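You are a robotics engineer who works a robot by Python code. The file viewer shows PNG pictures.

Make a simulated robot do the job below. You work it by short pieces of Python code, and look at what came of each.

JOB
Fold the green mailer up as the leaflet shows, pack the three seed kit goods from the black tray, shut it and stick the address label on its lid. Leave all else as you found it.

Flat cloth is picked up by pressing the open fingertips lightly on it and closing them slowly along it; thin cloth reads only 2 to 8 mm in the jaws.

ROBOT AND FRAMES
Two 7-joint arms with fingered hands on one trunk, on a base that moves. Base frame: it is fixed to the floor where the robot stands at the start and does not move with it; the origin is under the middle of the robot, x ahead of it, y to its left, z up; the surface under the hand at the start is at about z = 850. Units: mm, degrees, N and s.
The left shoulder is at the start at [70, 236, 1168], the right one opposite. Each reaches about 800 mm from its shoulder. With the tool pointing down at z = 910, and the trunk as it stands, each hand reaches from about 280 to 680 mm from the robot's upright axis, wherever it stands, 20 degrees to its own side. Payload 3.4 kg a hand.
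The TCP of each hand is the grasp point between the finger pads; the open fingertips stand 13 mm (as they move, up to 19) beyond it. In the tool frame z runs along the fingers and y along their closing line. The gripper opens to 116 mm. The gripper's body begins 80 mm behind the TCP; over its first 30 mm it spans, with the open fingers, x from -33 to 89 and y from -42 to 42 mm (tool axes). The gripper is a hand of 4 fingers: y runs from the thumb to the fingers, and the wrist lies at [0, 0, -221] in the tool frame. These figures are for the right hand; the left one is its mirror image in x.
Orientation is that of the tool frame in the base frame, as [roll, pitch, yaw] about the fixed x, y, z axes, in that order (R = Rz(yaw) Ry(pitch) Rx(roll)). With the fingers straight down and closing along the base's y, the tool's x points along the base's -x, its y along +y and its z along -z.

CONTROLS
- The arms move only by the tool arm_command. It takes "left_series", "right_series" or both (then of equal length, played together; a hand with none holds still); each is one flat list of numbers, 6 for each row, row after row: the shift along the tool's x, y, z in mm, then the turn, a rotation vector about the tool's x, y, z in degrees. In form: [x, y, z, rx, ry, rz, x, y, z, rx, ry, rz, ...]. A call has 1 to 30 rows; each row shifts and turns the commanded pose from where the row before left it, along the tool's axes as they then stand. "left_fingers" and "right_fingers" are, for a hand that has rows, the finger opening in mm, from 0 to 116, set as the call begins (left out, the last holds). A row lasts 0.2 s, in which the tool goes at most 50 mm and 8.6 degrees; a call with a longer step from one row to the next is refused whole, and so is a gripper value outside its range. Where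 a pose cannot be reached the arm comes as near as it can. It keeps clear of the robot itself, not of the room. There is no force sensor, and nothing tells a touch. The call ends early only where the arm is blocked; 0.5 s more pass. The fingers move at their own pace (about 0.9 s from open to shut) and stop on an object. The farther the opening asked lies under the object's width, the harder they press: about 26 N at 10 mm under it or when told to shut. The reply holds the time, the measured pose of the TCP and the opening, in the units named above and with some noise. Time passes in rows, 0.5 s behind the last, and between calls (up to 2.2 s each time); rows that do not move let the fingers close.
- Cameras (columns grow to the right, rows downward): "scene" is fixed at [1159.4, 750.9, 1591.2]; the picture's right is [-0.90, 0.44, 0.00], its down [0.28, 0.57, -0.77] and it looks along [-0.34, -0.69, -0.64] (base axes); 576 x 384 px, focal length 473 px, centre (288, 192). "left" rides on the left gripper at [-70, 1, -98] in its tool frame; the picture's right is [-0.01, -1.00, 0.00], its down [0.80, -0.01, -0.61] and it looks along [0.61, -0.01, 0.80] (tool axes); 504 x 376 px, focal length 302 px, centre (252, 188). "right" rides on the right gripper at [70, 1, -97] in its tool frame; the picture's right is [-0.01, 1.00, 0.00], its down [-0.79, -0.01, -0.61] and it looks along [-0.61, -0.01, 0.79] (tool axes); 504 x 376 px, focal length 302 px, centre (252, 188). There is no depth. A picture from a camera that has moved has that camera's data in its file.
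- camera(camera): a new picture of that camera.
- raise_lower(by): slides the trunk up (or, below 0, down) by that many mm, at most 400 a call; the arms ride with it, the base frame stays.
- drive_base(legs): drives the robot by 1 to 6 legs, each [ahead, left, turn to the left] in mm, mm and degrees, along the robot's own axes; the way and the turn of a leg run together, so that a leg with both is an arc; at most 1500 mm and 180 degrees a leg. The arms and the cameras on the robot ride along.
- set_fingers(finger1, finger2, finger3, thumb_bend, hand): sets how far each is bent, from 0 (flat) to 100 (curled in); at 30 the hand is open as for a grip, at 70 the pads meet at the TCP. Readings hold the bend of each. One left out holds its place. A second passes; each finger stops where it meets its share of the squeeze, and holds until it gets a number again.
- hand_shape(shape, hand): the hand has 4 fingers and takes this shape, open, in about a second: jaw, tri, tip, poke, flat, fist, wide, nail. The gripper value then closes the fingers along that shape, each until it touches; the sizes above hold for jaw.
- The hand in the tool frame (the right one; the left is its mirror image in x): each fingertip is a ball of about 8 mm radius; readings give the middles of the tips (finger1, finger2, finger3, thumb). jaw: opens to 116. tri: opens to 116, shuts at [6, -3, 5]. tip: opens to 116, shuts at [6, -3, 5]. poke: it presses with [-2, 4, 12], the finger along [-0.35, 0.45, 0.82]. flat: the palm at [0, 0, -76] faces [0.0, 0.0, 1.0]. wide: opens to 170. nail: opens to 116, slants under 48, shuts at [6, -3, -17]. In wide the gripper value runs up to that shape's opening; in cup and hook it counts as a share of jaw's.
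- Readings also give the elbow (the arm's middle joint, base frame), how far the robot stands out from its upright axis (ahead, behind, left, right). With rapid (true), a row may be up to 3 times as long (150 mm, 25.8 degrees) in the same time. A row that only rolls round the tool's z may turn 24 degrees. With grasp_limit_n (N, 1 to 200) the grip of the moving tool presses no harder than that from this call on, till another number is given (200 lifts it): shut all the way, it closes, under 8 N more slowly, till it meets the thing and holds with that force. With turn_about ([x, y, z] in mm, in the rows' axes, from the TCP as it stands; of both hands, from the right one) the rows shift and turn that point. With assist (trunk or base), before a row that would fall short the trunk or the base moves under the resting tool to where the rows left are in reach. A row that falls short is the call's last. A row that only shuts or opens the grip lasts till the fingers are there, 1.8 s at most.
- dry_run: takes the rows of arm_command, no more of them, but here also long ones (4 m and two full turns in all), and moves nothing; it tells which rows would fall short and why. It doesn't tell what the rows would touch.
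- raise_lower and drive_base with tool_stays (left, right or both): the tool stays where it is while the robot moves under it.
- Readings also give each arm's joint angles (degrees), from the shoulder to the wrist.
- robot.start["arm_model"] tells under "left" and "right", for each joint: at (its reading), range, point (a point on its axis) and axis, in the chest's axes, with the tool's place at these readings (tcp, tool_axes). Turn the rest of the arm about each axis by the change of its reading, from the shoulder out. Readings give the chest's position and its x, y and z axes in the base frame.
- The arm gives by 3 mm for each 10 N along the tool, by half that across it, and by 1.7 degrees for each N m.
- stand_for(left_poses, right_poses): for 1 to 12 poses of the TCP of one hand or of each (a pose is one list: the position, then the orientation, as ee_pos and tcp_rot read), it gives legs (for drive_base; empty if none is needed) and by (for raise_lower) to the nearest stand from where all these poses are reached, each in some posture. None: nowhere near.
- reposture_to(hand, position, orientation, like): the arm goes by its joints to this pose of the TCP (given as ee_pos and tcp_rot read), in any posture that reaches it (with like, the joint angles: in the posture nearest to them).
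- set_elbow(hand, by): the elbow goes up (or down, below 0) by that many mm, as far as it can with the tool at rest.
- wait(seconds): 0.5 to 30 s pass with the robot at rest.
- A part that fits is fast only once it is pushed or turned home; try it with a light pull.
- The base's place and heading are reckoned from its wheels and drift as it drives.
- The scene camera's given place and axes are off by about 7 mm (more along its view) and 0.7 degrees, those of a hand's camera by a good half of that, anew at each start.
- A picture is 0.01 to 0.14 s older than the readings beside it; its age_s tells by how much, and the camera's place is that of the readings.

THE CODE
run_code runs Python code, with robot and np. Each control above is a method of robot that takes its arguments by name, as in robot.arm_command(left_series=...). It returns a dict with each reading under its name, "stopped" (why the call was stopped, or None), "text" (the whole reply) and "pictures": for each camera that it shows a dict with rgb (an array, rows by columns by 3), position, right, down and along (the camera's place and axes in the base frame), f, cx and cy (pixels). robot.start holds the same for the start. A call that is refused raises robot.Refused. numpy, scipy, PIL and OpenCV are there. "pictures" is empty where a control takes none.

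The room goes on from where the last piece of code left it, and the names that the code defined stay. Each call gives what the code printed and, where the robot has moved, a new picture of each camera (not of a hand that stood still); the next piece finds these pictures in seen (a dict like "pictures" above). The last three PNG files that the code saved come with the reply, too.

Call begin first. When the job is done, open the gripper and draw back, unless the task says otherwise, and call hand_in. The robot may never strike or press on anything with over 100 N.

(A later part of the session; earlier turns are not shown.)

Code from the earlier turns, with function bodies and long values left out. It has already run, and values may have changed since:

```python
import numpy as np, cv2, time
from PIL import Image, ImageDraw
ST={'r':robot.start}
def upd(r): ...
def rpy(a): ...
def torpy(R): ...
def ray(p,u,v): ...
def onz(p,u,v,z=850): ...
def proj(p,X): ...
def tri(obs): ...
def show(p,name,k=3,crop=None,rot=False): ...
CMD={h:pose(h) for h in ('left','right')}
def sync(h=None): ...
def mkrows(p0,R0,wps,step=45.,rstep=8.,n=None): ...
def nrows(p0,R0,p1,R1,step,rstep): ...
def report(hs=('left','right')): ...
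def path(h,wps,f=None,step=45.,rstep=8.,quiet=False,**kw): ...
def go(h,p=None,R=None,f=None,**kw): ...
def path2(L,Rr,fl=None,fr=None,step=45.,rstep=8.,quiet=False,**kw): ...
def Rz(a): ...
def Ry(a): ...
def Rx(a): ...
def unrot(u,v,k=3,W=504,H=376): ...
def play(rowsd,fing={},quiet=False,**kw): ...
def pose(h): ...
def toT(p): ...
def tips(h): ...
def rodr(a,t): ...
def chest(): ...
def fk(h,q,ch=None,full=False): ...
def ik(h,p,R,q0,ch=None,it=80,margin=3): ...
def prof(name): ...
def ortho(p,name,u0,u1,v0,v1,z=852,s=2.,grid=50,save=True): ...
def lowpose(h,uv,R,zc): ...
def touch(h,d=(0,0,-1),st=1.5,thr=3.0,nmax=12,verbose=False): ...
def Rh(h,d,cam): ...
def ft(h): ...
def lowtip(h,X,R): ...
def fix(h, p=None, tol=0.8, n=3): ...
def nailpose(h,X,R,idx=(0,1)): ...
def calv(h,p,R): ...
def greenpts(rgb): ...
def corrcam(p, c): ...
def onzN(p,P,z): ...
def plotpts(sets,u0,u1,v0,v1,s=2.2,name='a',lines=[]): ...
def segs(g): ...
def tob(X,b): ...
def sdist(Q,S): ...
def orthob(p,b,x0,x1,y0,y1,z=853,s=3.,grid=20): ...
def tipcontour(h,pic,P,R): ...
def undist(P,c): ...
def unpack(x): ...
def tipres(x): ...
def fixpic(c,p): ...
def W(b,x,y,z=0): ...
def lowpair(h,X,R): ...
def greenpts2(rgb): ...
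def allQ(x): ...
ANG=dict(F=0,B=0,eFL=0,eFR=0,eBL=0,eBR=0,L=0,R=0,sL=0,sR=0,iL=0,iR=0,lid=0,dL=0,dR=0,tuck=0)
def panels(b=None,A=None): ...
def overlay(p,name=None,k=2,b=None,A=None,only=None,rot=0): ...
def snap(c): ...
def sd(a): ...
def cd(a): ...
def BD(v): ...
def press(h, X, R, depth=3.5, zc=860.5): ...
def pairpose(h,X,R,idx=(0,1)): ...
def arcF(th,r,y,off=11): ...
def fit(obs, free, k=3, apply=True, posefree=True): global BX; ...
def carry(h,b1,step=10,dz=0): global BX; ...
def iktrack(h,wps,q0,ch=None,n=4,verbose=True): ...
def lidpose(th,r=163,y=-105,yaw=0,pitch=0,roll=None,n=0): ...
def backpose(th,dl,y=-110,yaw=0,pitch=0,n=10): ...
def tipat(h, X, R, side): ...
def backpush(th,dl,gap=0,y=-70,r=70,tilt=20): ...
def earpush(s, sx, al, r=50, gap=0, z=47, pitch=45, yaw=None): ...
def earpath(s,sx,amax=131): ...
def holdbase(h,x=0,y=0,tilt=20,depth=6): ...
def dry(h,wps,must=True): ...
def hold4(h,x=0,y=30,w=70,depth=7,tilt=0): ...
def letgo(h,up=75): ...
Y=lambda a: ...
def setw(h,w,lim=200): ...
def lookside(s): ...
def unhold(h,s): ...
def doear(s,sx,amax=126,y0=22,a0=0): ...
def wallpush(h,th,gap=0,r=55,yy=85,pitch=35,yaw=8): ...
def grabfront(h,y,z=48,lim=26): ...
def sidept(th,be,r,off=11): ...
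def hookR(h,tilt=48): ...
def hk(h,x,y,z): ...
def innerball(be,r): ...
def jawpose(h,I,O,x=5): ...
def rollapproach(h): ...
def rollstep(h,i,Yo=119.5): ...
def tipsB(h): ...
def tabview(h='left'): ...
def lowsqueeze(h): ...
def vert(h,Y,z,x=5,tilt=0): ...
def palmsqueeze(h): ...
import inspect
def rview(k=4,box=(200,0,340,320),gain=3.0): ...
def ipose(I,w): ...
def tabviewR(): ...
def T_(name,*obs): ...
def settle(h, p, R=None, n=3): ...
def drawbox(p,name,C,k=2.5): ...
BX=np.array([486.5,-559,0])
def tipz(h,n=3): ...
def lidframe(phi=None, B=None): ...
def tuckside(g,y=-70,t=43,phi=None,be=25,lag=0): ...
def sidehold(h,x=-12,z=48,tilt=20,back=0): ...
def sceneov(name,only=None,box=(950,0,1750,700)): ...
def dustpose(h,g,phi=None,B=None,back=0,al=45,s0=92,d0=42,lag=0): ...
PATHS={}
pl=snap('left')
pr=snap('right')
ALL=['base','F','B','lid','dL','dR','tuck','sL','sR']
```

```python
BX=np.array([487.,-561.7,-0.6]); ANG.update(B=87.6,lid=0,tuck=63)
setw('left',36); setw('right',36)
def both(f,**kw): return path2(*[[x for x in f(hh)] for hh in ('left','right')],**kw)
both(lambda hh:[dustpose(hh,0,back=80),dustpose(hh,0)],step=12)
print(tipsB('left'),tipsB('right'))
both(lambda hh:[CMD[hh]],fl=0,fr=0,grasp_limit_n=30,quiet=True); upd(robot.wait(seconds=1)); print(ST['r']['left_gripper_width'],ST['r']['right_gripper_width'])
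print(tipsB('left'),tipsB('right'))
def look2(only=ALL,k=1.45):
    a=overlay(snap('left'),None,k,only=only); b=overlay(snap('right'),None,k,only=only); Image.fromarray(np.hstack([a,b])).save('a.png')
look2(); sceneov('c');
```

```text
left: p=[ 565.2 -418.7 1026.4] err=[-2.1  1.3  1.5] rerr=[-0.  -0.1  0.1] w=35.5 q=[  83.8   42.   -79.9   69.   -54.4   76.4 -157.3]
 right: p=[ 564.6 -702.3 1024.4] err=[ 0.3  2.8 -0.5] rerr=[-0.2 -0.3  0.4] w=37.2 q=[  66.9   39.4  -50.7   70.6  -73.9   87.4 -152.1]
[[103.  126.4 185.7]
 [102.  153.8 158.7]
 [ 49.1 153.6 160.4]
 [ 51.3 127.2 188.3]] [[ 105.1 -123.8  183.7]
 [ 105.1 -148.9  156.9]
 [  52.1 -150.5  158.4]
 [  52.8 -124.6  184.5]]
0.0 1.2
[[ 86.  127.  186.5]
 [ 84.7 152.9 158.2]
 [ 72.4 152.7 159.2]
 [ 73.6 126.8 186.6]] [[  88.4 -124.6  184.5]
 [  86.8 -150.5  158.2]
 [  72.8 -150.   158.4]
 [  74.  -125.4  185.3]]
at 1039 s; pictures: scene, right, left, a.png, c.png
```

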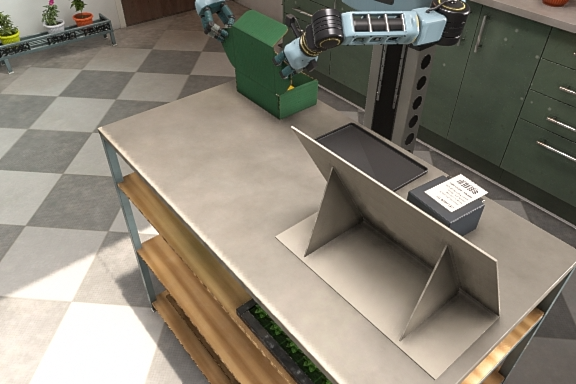

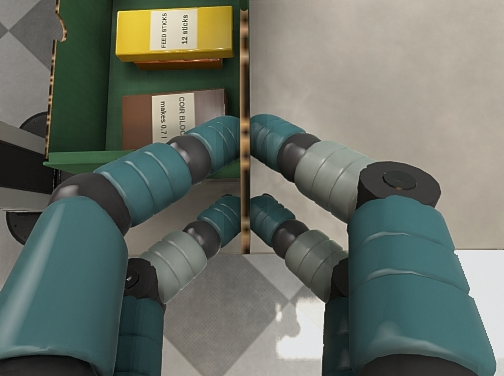

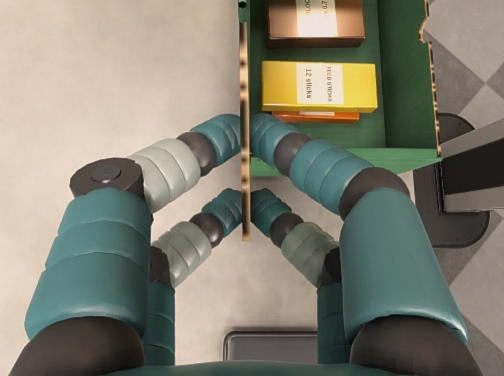

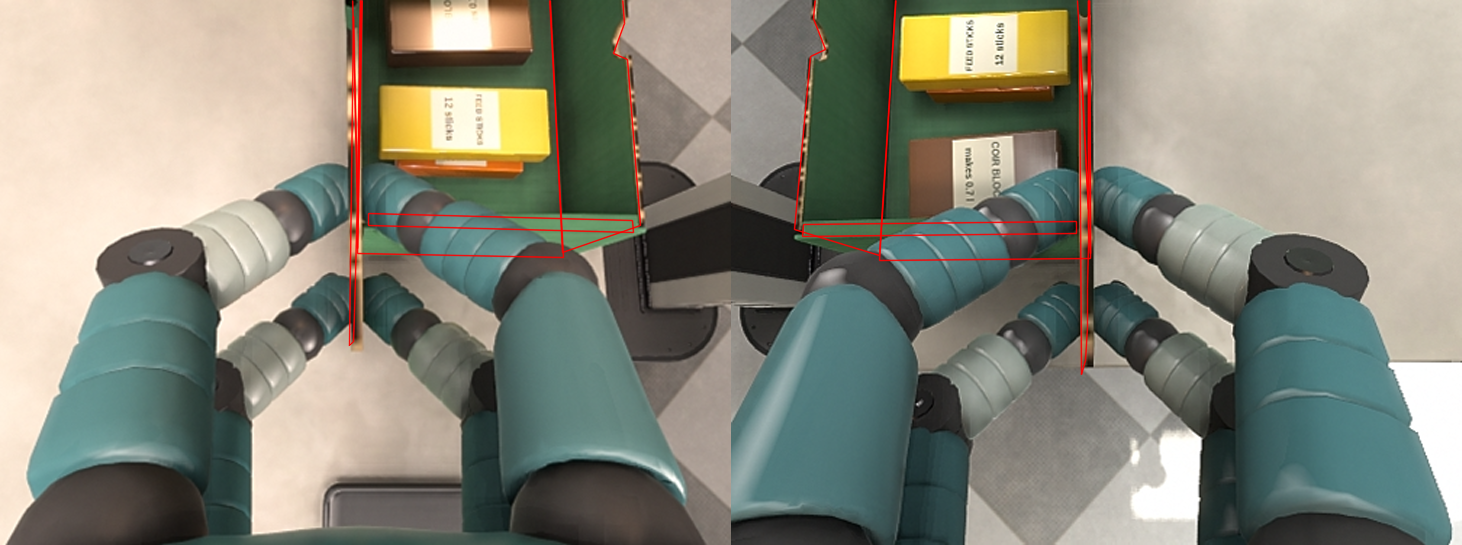

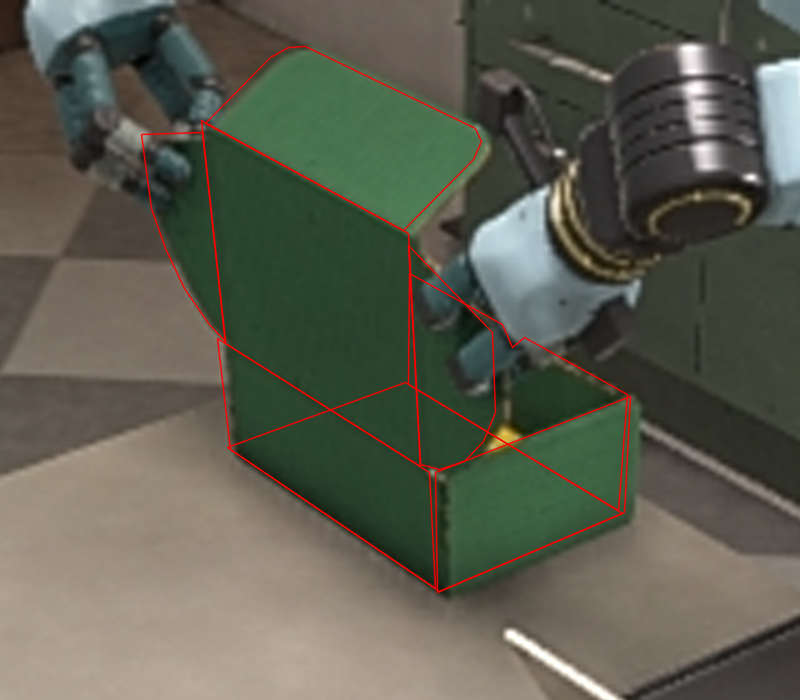

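```python
seq=[(8,95,87,1),(18,97,86.5,2),(30,98,86.5,3),(45,98,86.5,3)]
both(lambda hh:[dustpose(hh,g,ph,B_,lag=l_) for g,ph,B_,l_ in seq],step=5,rstep=3); upd(robot.wait(seconds=0.5))
ANG.update(B=86.5,lid=-4.5,dL=45,dR=45)
look2(); sceneov('c');
```

```text
left: p=[ 544.7 -433.1 1031.3] err=[-1.1  0.1  2.8] rerr=[ 0.1 -0.3 -0.6] w=0.0 q=[ 96.4  56.  -93.9 108.3 -88.7  50.7 -78.2]
 right: p=[ 542.8 -689.1 1029.4] err=[-0.4  2.3  0.9] rerr=[ 0.1 -0.3  0.7] w=1.7 q=[  65.6   55.2  -57.5  109.7 -100.5   66.1  -80.1]
at 1043 s; pictures: scene, right, left, a.png, c.png
```

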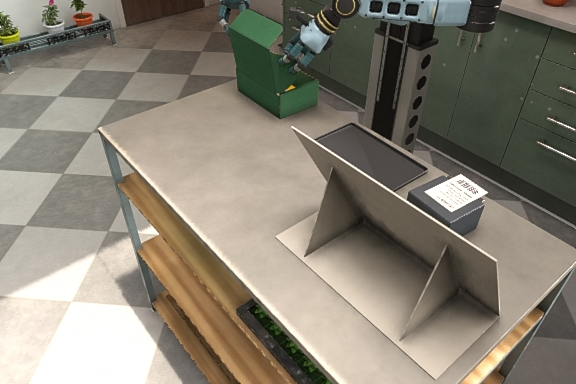

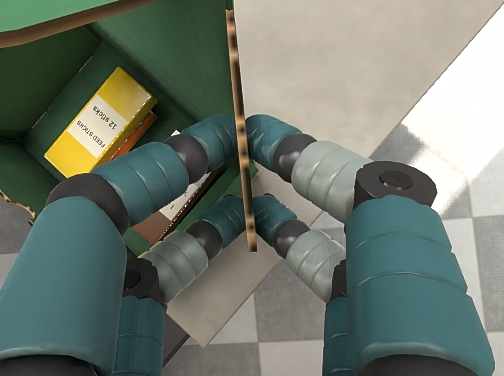

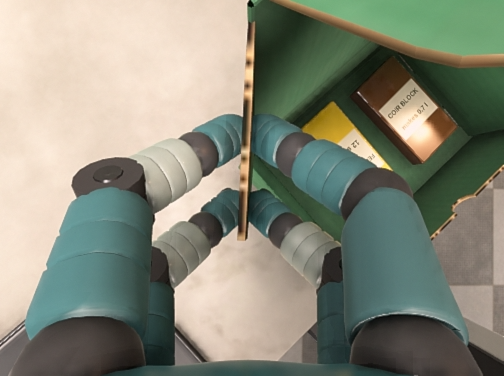

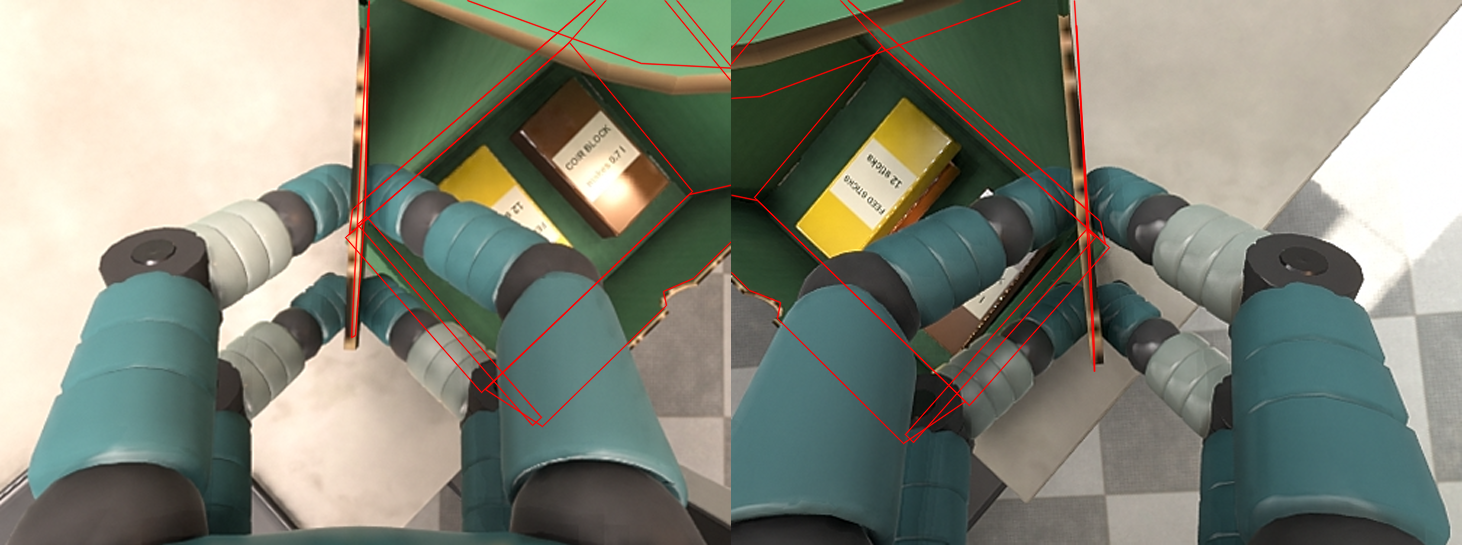

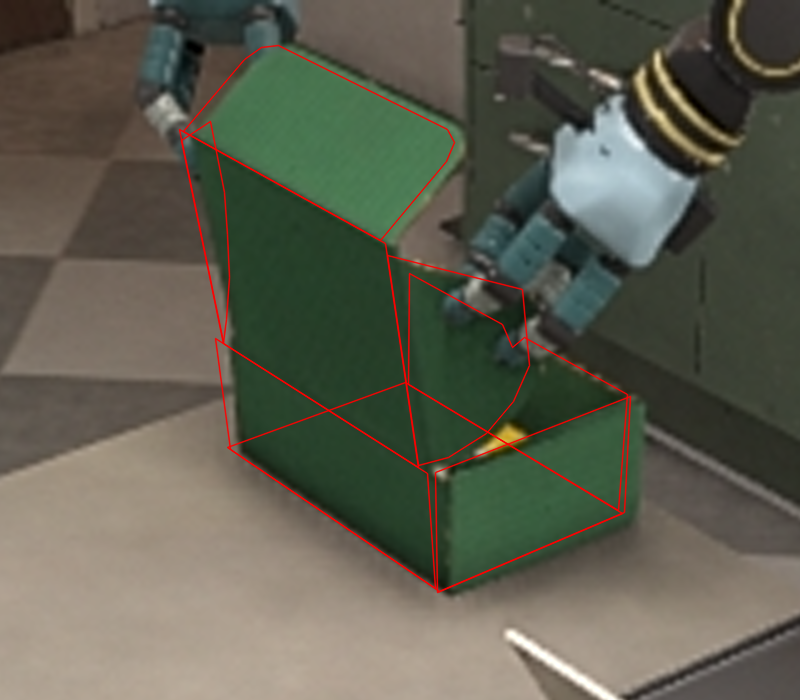

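```python
seq=[(58,98,86.5,3),(70,97,86.5,3),(82,96,86.5,3),(95,94,87,2)]
both(lambda hh:[dustpose(hh,g,ph,B_,lag=l_) for g,ph,B_,l_ in seq],step=5,rstep=3); upd(robot.wait(seconds=0.5))
ANG.update(B=87,lid=-1,dL=95,dR=95)
overlay(snap('left'),'a',2,only=ALL); overlay(snap('right'),'b',2,only=ALL); sceneov('c');
```

```text
left: p=[ 523.2 -466.9 1029.4] err=[-1.8  2.3  1.5] rerr=[ 0.1 -0.3 -0.2] w=0.0 q=[ 101.2   33.2  -98.7  116.5 -124.4   84.3    2.5]
 right: p=[ 524.7 -653.3 1028.1] err=[1.7 1.7 0.2] rerr=[-0.1 -0.4  0.3] w=1.4 q=[  72.9   34.2  -70.6  118.2 -140.7  100.2  -11.7]
at 1048 s; pictures: scene, right, left, a.png, b.png, c.png
```

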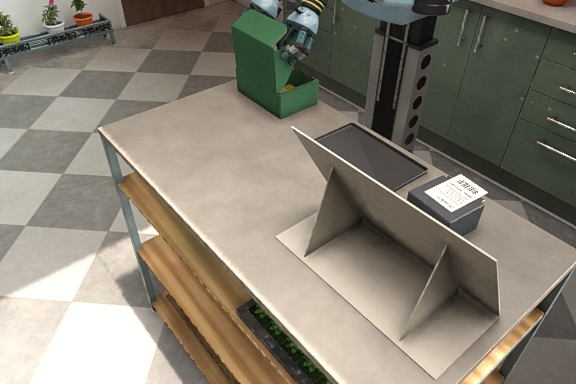

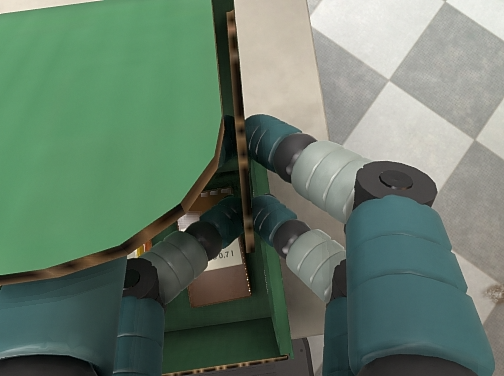

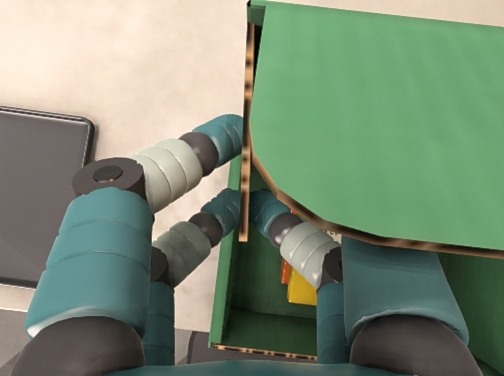

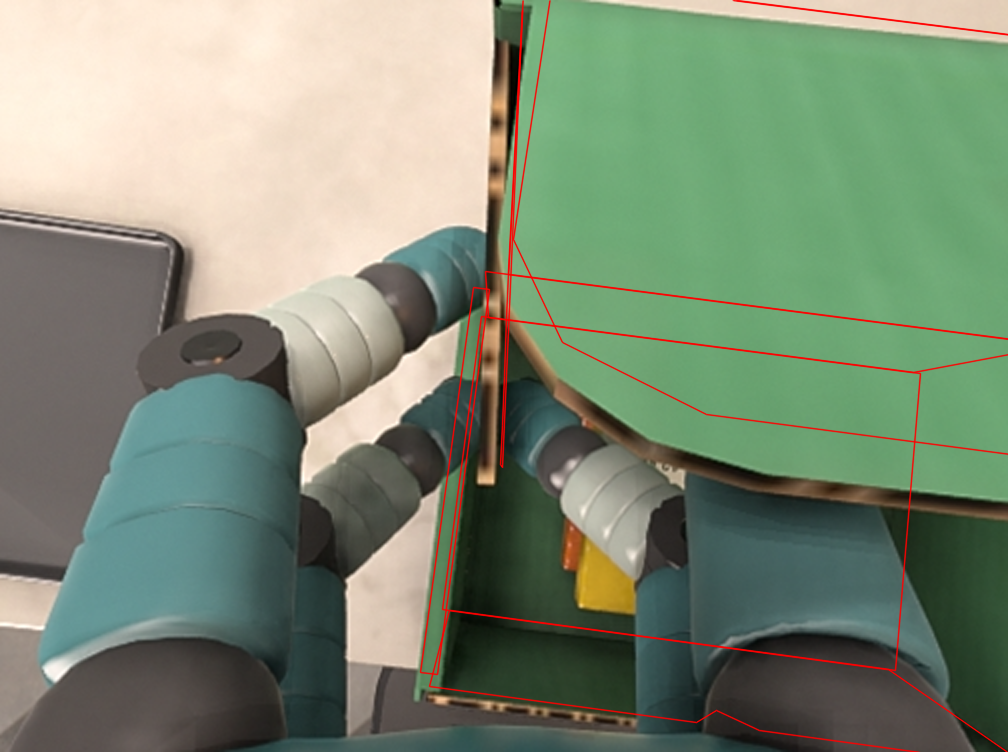

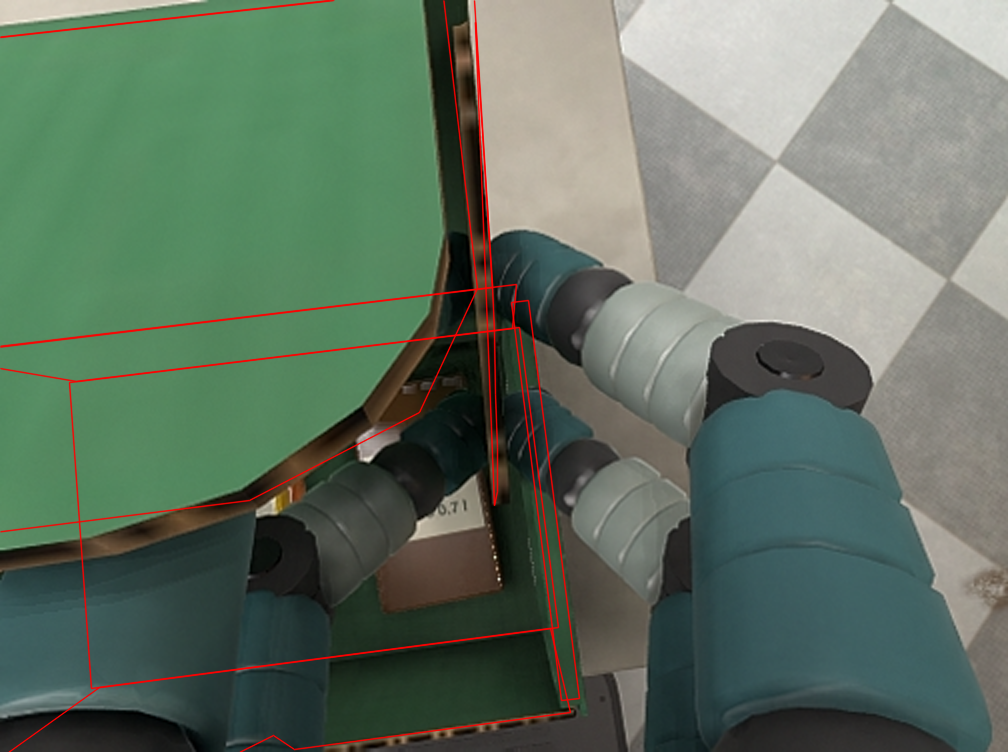

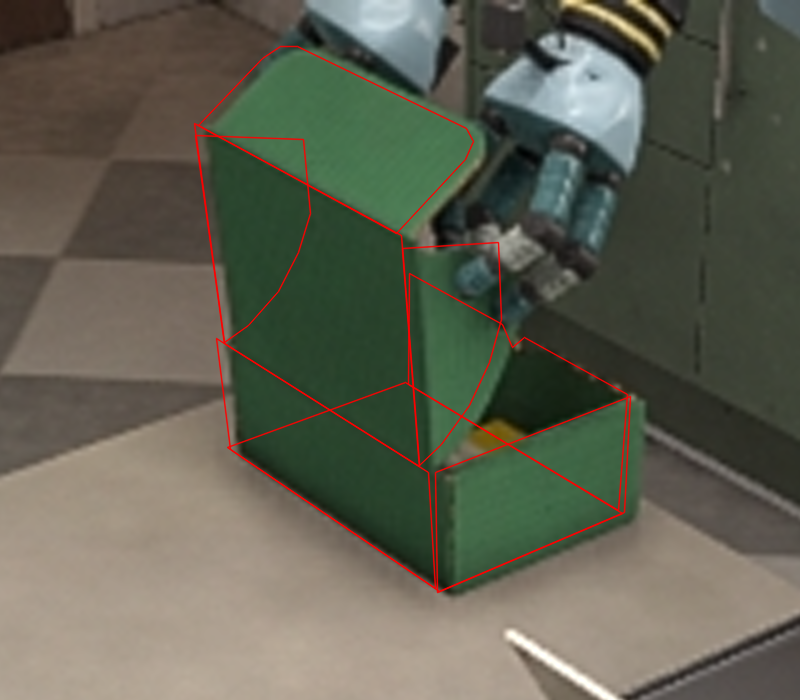

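```python
seq=[(95,88,89,2),(95,80,90,2),(95,70,90,2)]
both(lambda hh:[dustpose(hh,g,ph,B_,lag=l_) for g,ph,B_,l_ in seq],step=5,rstep=2.5); upd(robot.wait(seconds=0.5))
ANG.update(B=90,lid=20,dL=95,dR=95)
overlay(snap('left'),'a',2,only=['F','sL']); overlay(snap('right'),'b',2,only=['F','sR']); sceneov('c');
```

```text
left: p=[ 483.  -469.  1006.8] err=[-1.2 -0.2  3. ] rerr=[-0.1 -0.2 -0.3] w=0.0 q=[  98.1   29.7 -115.5  132.1 -160.2   95.6   28.5]
 right: p=[ 482.7 -654.2 1004.7] err=[0.5 0.4 0.9] rerr=[-0.3 -0.5  0.4] w=0.6 q=[  92.7   35.1 -112.1  133.9 -164.8   97.4   24. ]
at 1052 s; pictures: scene, right, left, a.png, b.png, c.png
```

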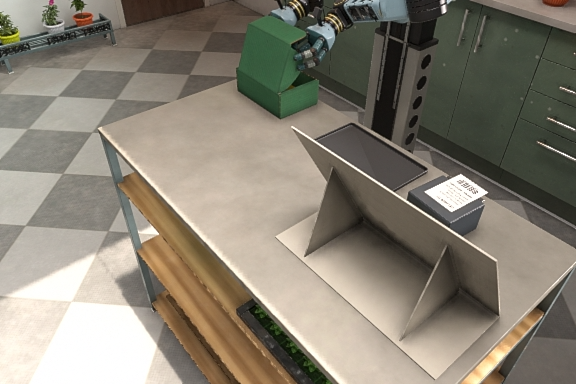

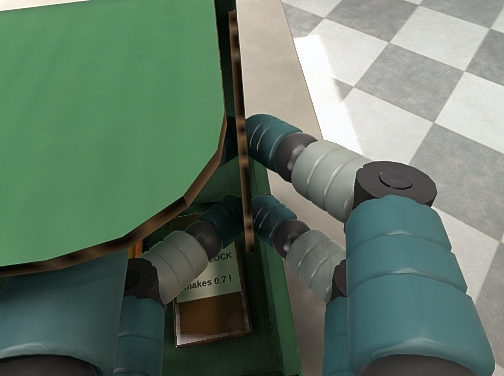

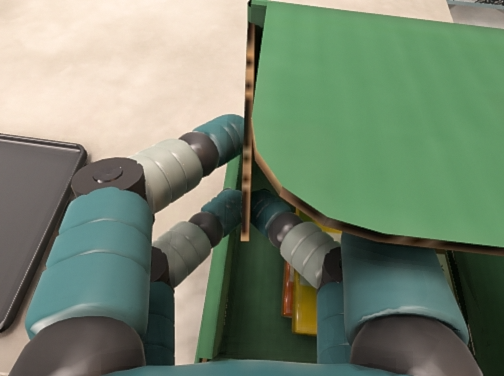

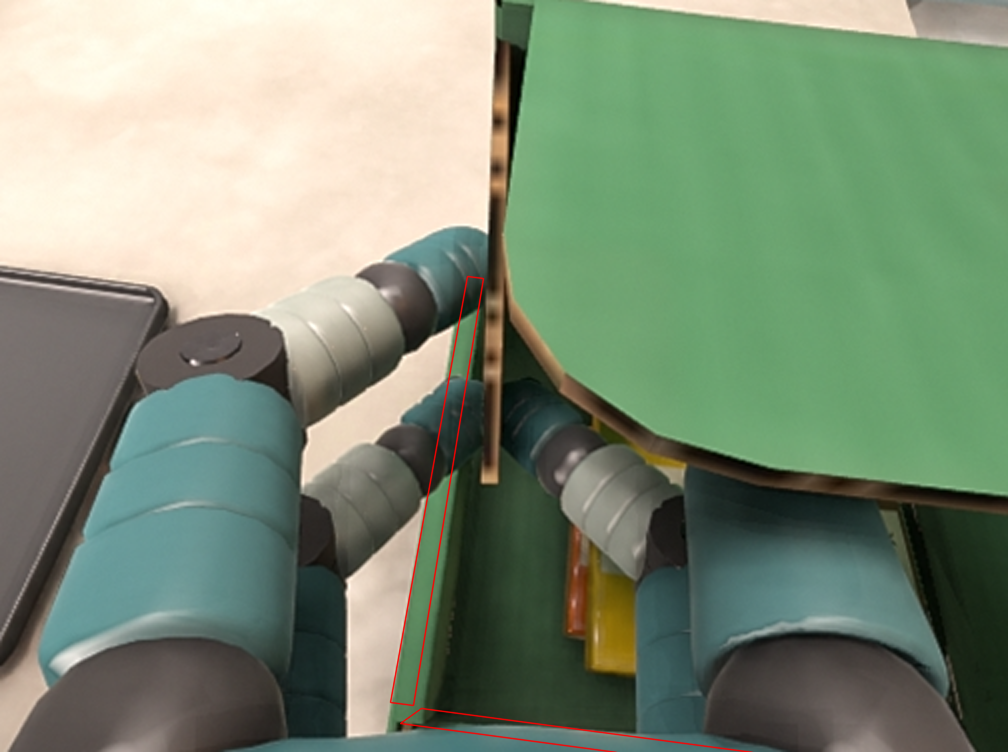

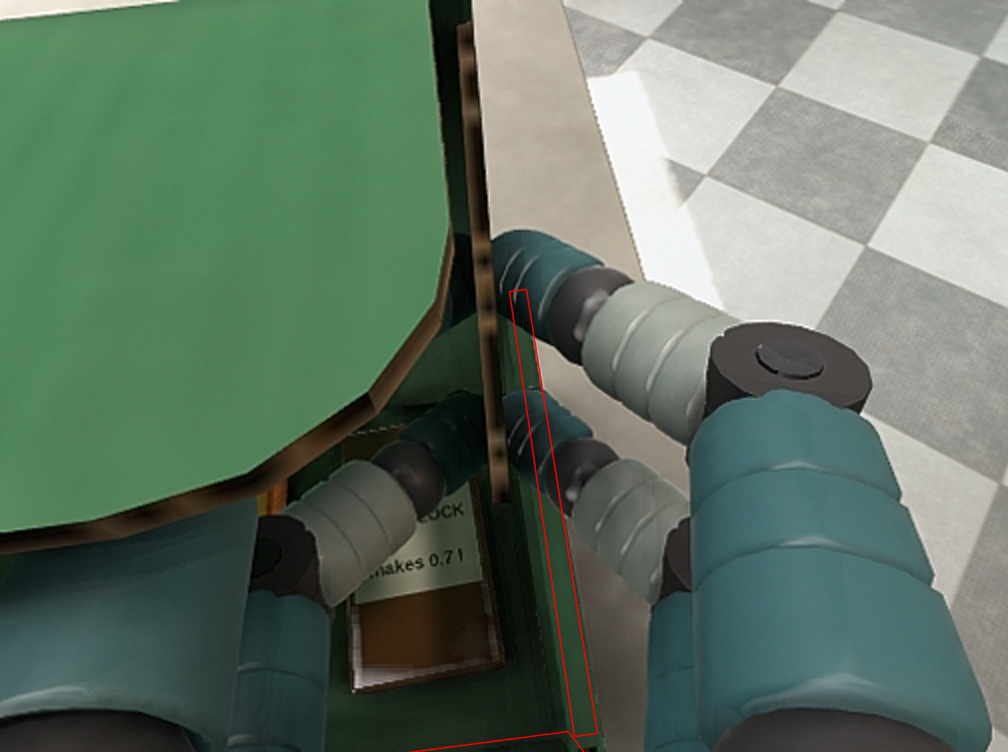

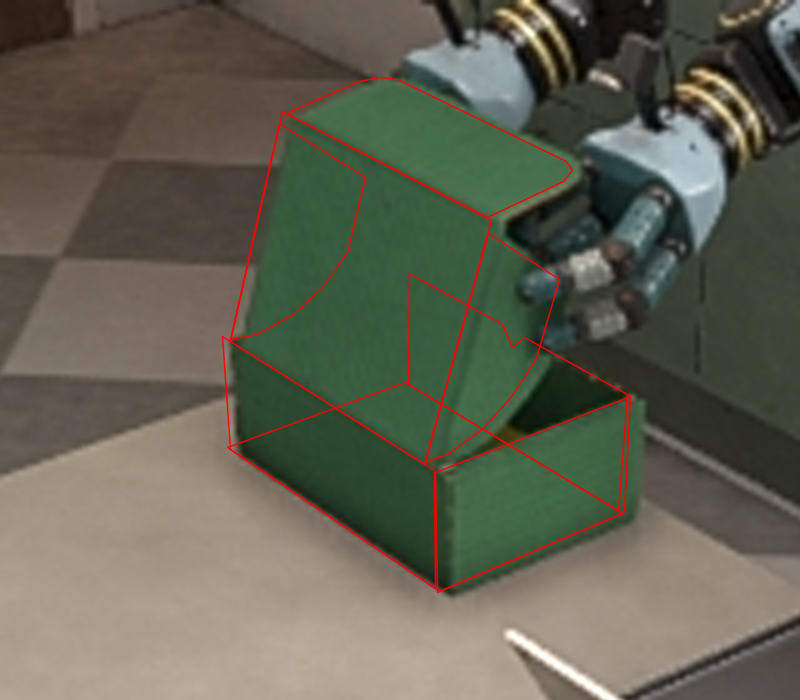

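```python
seq=[(95,62,90,2),(95,56,90,2),(94,50,90,2)]
ok=[dry(hh,[dustpose(hh,g,ph,B_,lag=l_) for g,ph,B_,l_ in seq]+[dustpose(hh,94,50,90,back=70)],must=False) for hh in ('left','right')]
print(ok)
if not all(ok):
    c0={hh:CMD[hh] for hh in CMD}
    r=upd(robot.drive_base(legs=[[-60,0,0]],tool_stays='both')); print(r['stopped']); sync()
    print({hh:(pose(hh)[0]-c0[hh][0]).round(1) for hh in c0})
    print([dry(hh,[dustpose(hh,g,ph,B_,lag=l_) for g,ph,B_,l_ in seq]+[dustpose(hh,94,50,90,back=70)],must=False) for hh in ('left','right')])
```

```text
right hand would fall short: row 4 (row 4: joint 3, 6 at its end (1 is at the shoulder); short by 42.0 mm and 1.0 degrees; another posture of the arm reaches the last pose; with assist the robot looks for a place from which the rows are in reach)
[True, False]
None
{'left': array([-0.5, -1.3,  2.9]), 'right': array([ 2. , -0.8,  2. ])}
right hand would fall short: row 3 (row 3: joint 3, 5 at its end (1 is at the shoulder); short by 4.0 mm and 2.0 degrees; another posture of the arm reaches the last pose; with assist the robot looks for a place from which the rows are in reach)
[True, False]
at 1054 s; pictures: scene
```

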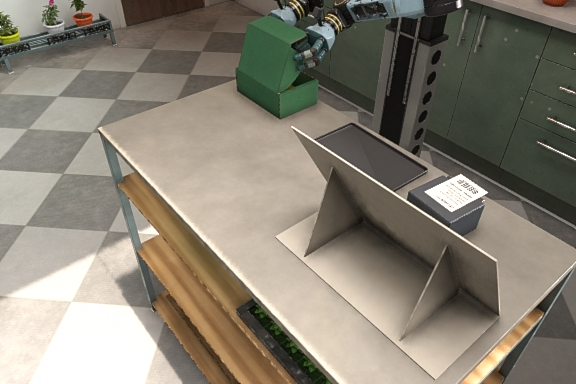

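```python
print(ST['r']['left_joint angles'],ST['r']['right_joint angles'],ST['r']['left_elbow'],ST['r']['right_elbow'],chest())
print([j['range'] for j in robot.start['arm_model']['right']['joints']] if 'joints' in robot.start['arm_model']['right'] else robot.start['arm_model']['right'])
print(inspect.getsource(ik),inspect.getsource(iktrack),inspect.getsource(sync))
```

```text
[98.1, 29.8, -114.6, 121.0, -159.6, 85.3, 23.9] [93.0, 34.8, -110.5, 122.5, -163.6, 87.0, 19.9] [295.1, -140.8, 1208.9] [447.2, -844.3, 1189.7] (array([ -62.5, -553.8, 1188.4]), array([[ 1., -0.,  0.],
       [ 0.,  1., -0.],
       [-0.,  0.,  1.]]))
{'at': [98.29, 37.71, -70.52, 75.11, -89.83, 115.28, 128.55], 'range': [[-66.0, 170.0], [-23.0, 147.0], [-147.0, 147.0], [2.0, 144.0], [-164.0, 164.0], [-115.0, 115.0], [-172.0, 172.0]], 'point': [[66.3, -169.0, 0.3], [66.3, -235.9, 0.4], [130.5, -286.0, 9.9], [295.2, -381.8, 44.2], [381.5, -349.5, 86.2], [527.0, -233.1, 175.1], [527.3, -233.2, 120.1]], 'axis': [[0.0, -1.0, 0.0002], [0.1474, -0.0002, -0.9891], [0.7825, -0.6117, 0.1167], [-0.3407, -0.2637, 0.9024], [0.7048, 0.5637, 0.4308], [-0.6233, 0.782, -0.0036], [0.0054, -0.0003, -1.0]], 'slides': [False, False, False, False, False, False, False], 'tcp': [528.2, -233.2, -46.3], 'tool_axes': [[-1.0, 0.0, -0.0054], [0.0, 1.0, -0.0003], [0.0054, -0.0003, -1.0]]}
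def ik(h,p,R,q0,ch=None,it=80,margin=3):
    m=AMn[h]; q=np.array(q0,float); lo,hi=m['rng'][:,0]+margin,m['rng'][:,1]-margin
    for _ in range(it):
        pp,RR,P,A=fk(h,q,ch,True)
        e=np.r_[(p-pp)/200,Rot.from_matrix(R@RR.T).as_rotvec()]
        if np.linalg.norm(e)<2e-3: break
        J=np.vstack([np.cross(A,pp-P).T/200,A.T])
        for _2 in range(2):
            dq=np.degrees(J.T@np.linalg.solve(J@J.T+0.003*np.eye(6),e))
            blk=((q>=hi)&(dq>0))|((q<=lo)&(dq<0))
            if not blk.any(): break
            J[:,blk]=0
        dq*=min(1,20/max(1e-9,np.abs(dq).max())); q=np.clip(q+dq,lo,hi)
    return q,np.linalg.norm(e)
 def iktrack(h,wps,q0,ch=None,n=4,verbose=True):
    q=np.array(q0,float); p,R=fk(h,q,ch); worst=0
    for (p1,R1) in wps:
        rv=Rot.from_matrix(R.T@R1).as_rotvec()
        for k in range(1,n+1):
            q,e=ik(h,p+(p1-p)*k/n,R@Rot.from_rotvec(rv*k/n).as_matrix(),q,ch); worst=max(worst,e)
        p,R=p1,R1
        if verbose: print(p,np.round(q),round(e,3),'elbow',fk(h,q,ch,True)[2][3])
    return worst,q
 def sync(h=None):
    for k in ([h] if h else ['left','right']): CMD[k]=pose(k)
at 1054 s; pictures: none, as the robot has not moved
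```

```python
c0={hh:CMD[hh] for hh in CMD}
for hh in ('right','left'):
    r=upd(robot.set_elbow(hand=hh,by=-110)); print(r['stopped'],ST['r'][hh+'_joint angles'],ST['r'][hh+'_elbow'])
sync(); print({hh:(pose(hh)[0]-dustpose(hh,95,70,90,lag=2)[0]).round(1) for hh in c0})
print([dry(hh,[dustpose(hh,g,ph,B_,lag=l_) for g,ph,B_,l_ in seq]+[dustpose(hh,94,50,90,back=70)],must=False) for hh in ('left','right')])
overlay(snap('left'),'a',2,only=['F','sL']); overlay(snap('right'),'b',2,only=['F','sR']); sceneov('c');
```

```text
None [93.0, 34.8, -110.6, 122.6, -163.6, 87.0, 19.9] [447.2, -844.3, 1189.7]
None [91.8, 32.4, -107.3, 121.5, -162.2, 87.4, 17.6] [288.4, -130.4, 1180.9]
{'left': array([-0.2, -1.1,  3.1]), 'right': array([ 2. , -0.7,  2.1])}
right hand would fall short: row 3 (row 3: joint 3, 5 at its end (1 is at the shoulder); short by 3.0 mm and 2.0 degrees; another posture of the arm reaches the last pose; with assist the robot looks for a place from which the rows are in reach)
[True, False]
at 1055 s; pictures: scene, a.png, b.png, c.png
```

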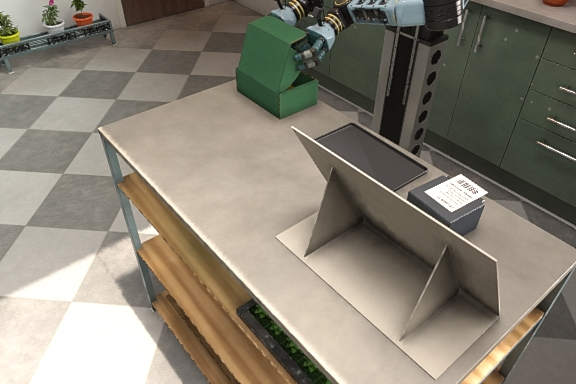

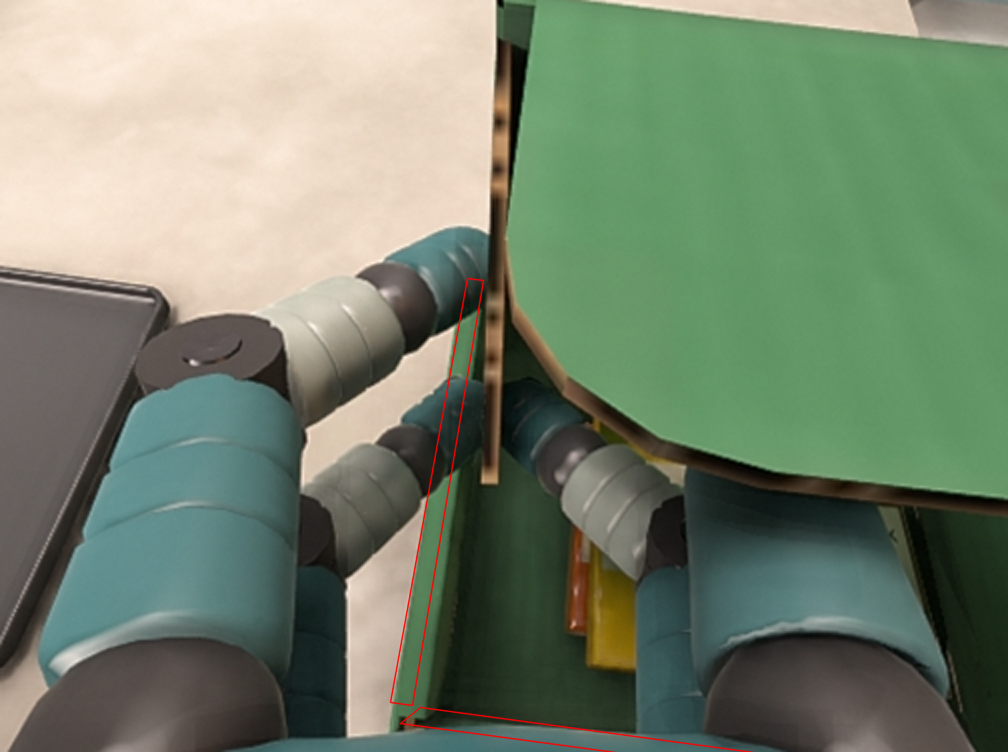

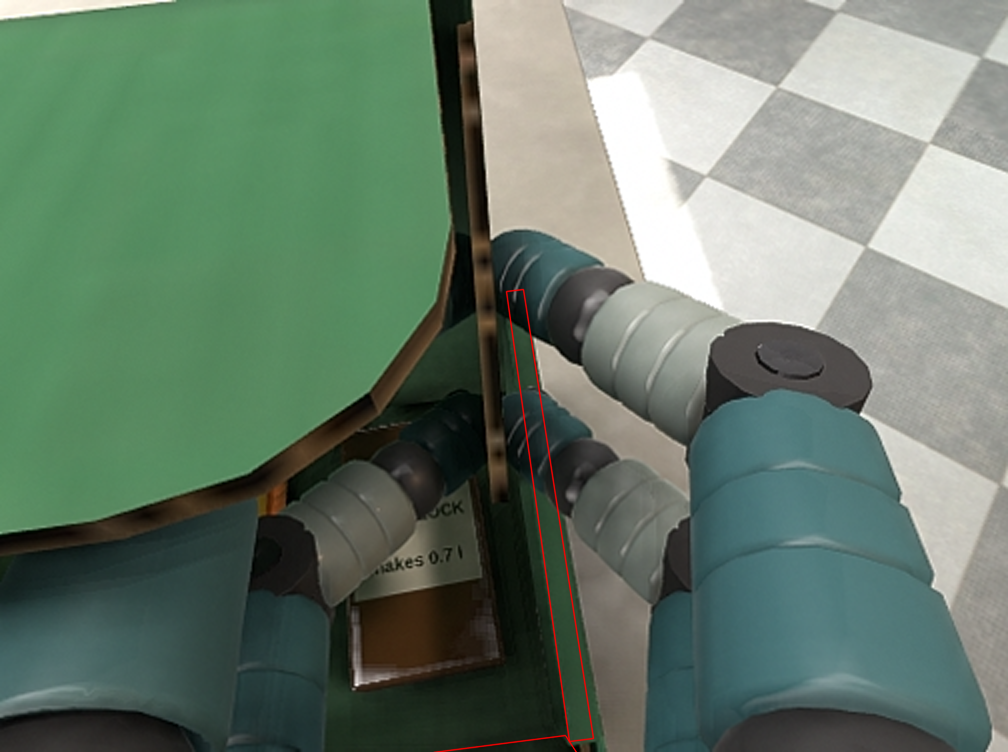

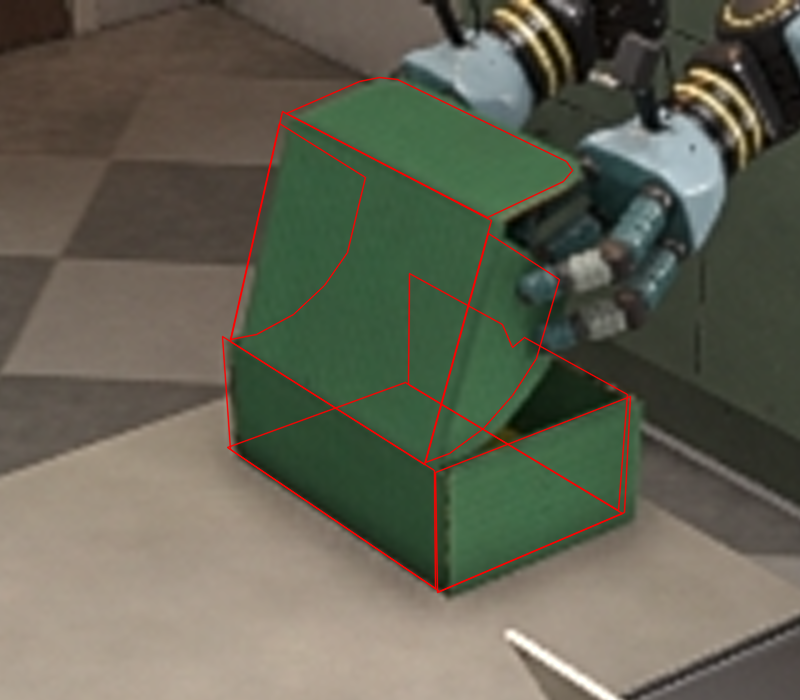

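```python
c,Rc=chest()
for du in (0,-60,40):
  for dz in (-150,-75,0,75,150):
    out=[]
    for hh in ('left','right'):
        q=np.array(ST['r'][hh+'_joint angles'])
        for f_ in (0.33,0.66,1):
            ch=(c+np.array([du,0,dz])*f_,Rc); q,e0=ik(hh,*pose(hh),q,ch,margin=1)
        w,q1=iktrack(hh,[dustpose(hh,g,ph,B_,lag=l_) for g,ph,B_,l_ in seq],q,ch,verbose=False)
        w2,q2=iktrack(hh,[dustpose(hh,94,50,90,back=70)],q1,ch,verbose=False)
        out.append((round(e0,3),round(w,3),round(w2,3),np.round(q1).astype(int).tolist()))
    print(du,dz,out)
```

```text
0 -150 [(np.float64(0.0), np.float64(0.001), np.float64(0.043), [121, 25, -124, 131, -161, 94, 37]), (np.float64(0.0), np.float64(0.001), np.float64(0.082), [123, 27, -127, 133, -161, 94, 38])]
0 -75 [(np.float64(0.0), np.float64(0.0), np.float64(0.0), [121, 10, -140, 126, -161, 94, 56]), (np.float64(0.0), np.float64(0.0), np.float64(0.0), [122, 11, -142, 129, -161, 95, 58])]
0 0 [(np.float64(0.0), np.float64(0.053), np.float64(0.017), [110, 1, -144, 118, -161, 98, 62]), (np.float64(0.0), np.float64(0.07), np.float64(0.036), [110, 4, -144, 119, -161, 99, 62])]
0 75 [(np.float64(0.0), np.float64(0.148), np.float64(0.131), [96, -2, -144, 106, -161, 99, 62]), (np.float64(0.0), np.float64(0.162), np.float64(0.146), [96, 1, -144, 107, -161, 100, 62])]
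0 150 [(np.float64(0.0), np.float64(0.244), np.float64(0.245), [84, -5, -144, 91, -161, 96, 60]), (np.float64(0.0), np.float64(0.253), np.float64(0.254), [84, -2, -144, 93, -161, 98, 61])]
-60 -150 [(np.float64(0.0), np.float64(0.001), np.float64(0.002), [122, 22, -129, 119, -161, 82, 38]), (np.float64(0.0), np.float64(0.001), np.float64(0.002), [124, 24, -131, 121, -161, 83, 39])]
-60 -75 [(np.float64(0.0), np.float64(0.0), np.float64(0.002), [121, 7, -143, 115, -161, 83, 57]), (np.float64(0.0), np.float64(0.01), np.float64(0.002), [122, 10, -144, 117, -161, 84, 57])]
-60 0 [(np.float64(0.0), np.float64(0.076), np.float64(0.054), [109, 2, -144, 106, -161, 87, 58]), (np.float64(0.0), np.float64(0.09), np.float64(0.069), [109, 5, -144, 108, -161, 88, 58])]
-60 75 [(np.float64(0.0), np.float64(0.16), np.float64(0.152), [96, -1, -144, 94, -161, 88, 58]), (np.float64(0.0), np.float64(0.171), np.float64(0.164), [96, 1, -144, 96, -161, 89, 58])]
-60 150 [(np.float64(0.0), np.float64(0.245), np.float64(0.251), [83, -5, -144, 79, -161, 85, 56]), (np.float64(0.0), np.float64(0.252), np.float64(0.258), [84, -2, -144, 81, -161, 86, 57])]
40 -150 [(np.float64(0.0), np.float64(0.001), np.float64(0.141), [119, 26, -121, 138, -161, 102, 36]), (np.float64(0.0), np.float64(0.002), np.float64(0.177), [121, 29, -123, 140, -161, 102, 37])]
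40 -75 [(np.float64(0.0), np.float64(0.001), np.float64(0.053), [119, 11, -137, 133, -161, 103, 56]), (np.float64(0.0), np.float64(0.001), np.float64(0.086), [120, 12, -139, 135, -161, 103, 58])]
40 0 [(np.float64(0.002), np.float64(0.032), np.float64(0.035), [109, 0, -144, 124, -161, 105, 65]), (np.float64(0.001), np.float64(0.051), np.float64(0.063), [109, 3, -144, 126, -161, 107, 65])]
40 75 [(np.float64(0.0), np.float64(0.137), np.float64(0.152), [95, -3, -144, 112, -161, 106, 64]), (np.float64(0.0), np.float64(0.152), np.float64(0.178), [95, 0, -144, 114, -161, 108, 64])]
40 150 [(np.float64(0.0), np.float64(0.242), np.float64(0.247), [83, -5, -144, 98, -161, 103, 62]), (np.float64(0.004), np.float64(0.252), np.float64(0.263), [83, -3, -144, 99, -161, 105, 63])]
at 1055 s; pictures: none, as the robot has not moved
```

```python
r=upd(robot.raise_lower(by=-75,tool_stays='both')); print(r['stopped']); sync()
print({hh:(pose(hh)[0]-dustpose(hh,95,70,90,lag=2)[0]).round(1) for hh in c0},ST['r']['left_joint angles'],ST['r']['right_joint angles'])
ok=[dry(hh,[dustpose(hh,g,ph,B_,lag=l_) for g,ph,B_,l_ in seq]+[dustpose(hh,94,50,90,back=70)],must=False) for hh in ('left','right')]; print(ok)
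if all(ok):
    both(lambda hh:[dustpose(hh,g,ph,B_,lag=l_) for g,ph,B_,l_ in seq],step=5,rstep=2.5); upd(robot.wait(seconds=0.5))
    ANG.update(B=90,lid=40,dL=94,dR=94); print(tipsB('left'),tipsB('right'))
overlay(snap('left'),'a',2,only=['F','sL']); overlay(snap('right'),'b',2,only=['F','sR']); sceneov('c');
```

```text
None
{'left': array([ 0.2, -0.7,  3.1]), 'right': array([ 2.9, -0.2,  1.7])} [99.2, 34.4, -100.0, 123.9, -151.2, 89.1, 11.3] [102.2, 37.1, -103.6, 125.6, -151.0, 88.3, 13.3]
[True, True]
 left: p=[ 462.2 -468.5  974.7] err=[-1.1 -0.8  1.2] rerr=[ 0.2 -0.4 -0.2] w=0.0 q=[ 118.3   12.6 -137.5  127.2 -164.1   96.6   52.9]
 right: p=[ 459.8 -655.4  973.6] err=[-1.5 -0.3  0.1] rerr=[-0.2 -0.6 -0.1] w=0.5 q=[ 119.    14.5 -139.1  129.  -164.1   97.8   54. ]
[[-21.6 102.1 142.5]
 [-22.5  99.4 104.5]
 [-21.8  87.2 105.8]
 [-20.1  88.6 142.7]] [[ -21.3 -102.3  141.4]
 [ -24.7 -100.9  104.1]
 [ -24.3  -89.3  105. ]
 [ -19.6  -89.1  141.7]]
at 1060 s; pictures: scene, right, left, a.png, b.png, c.png
```

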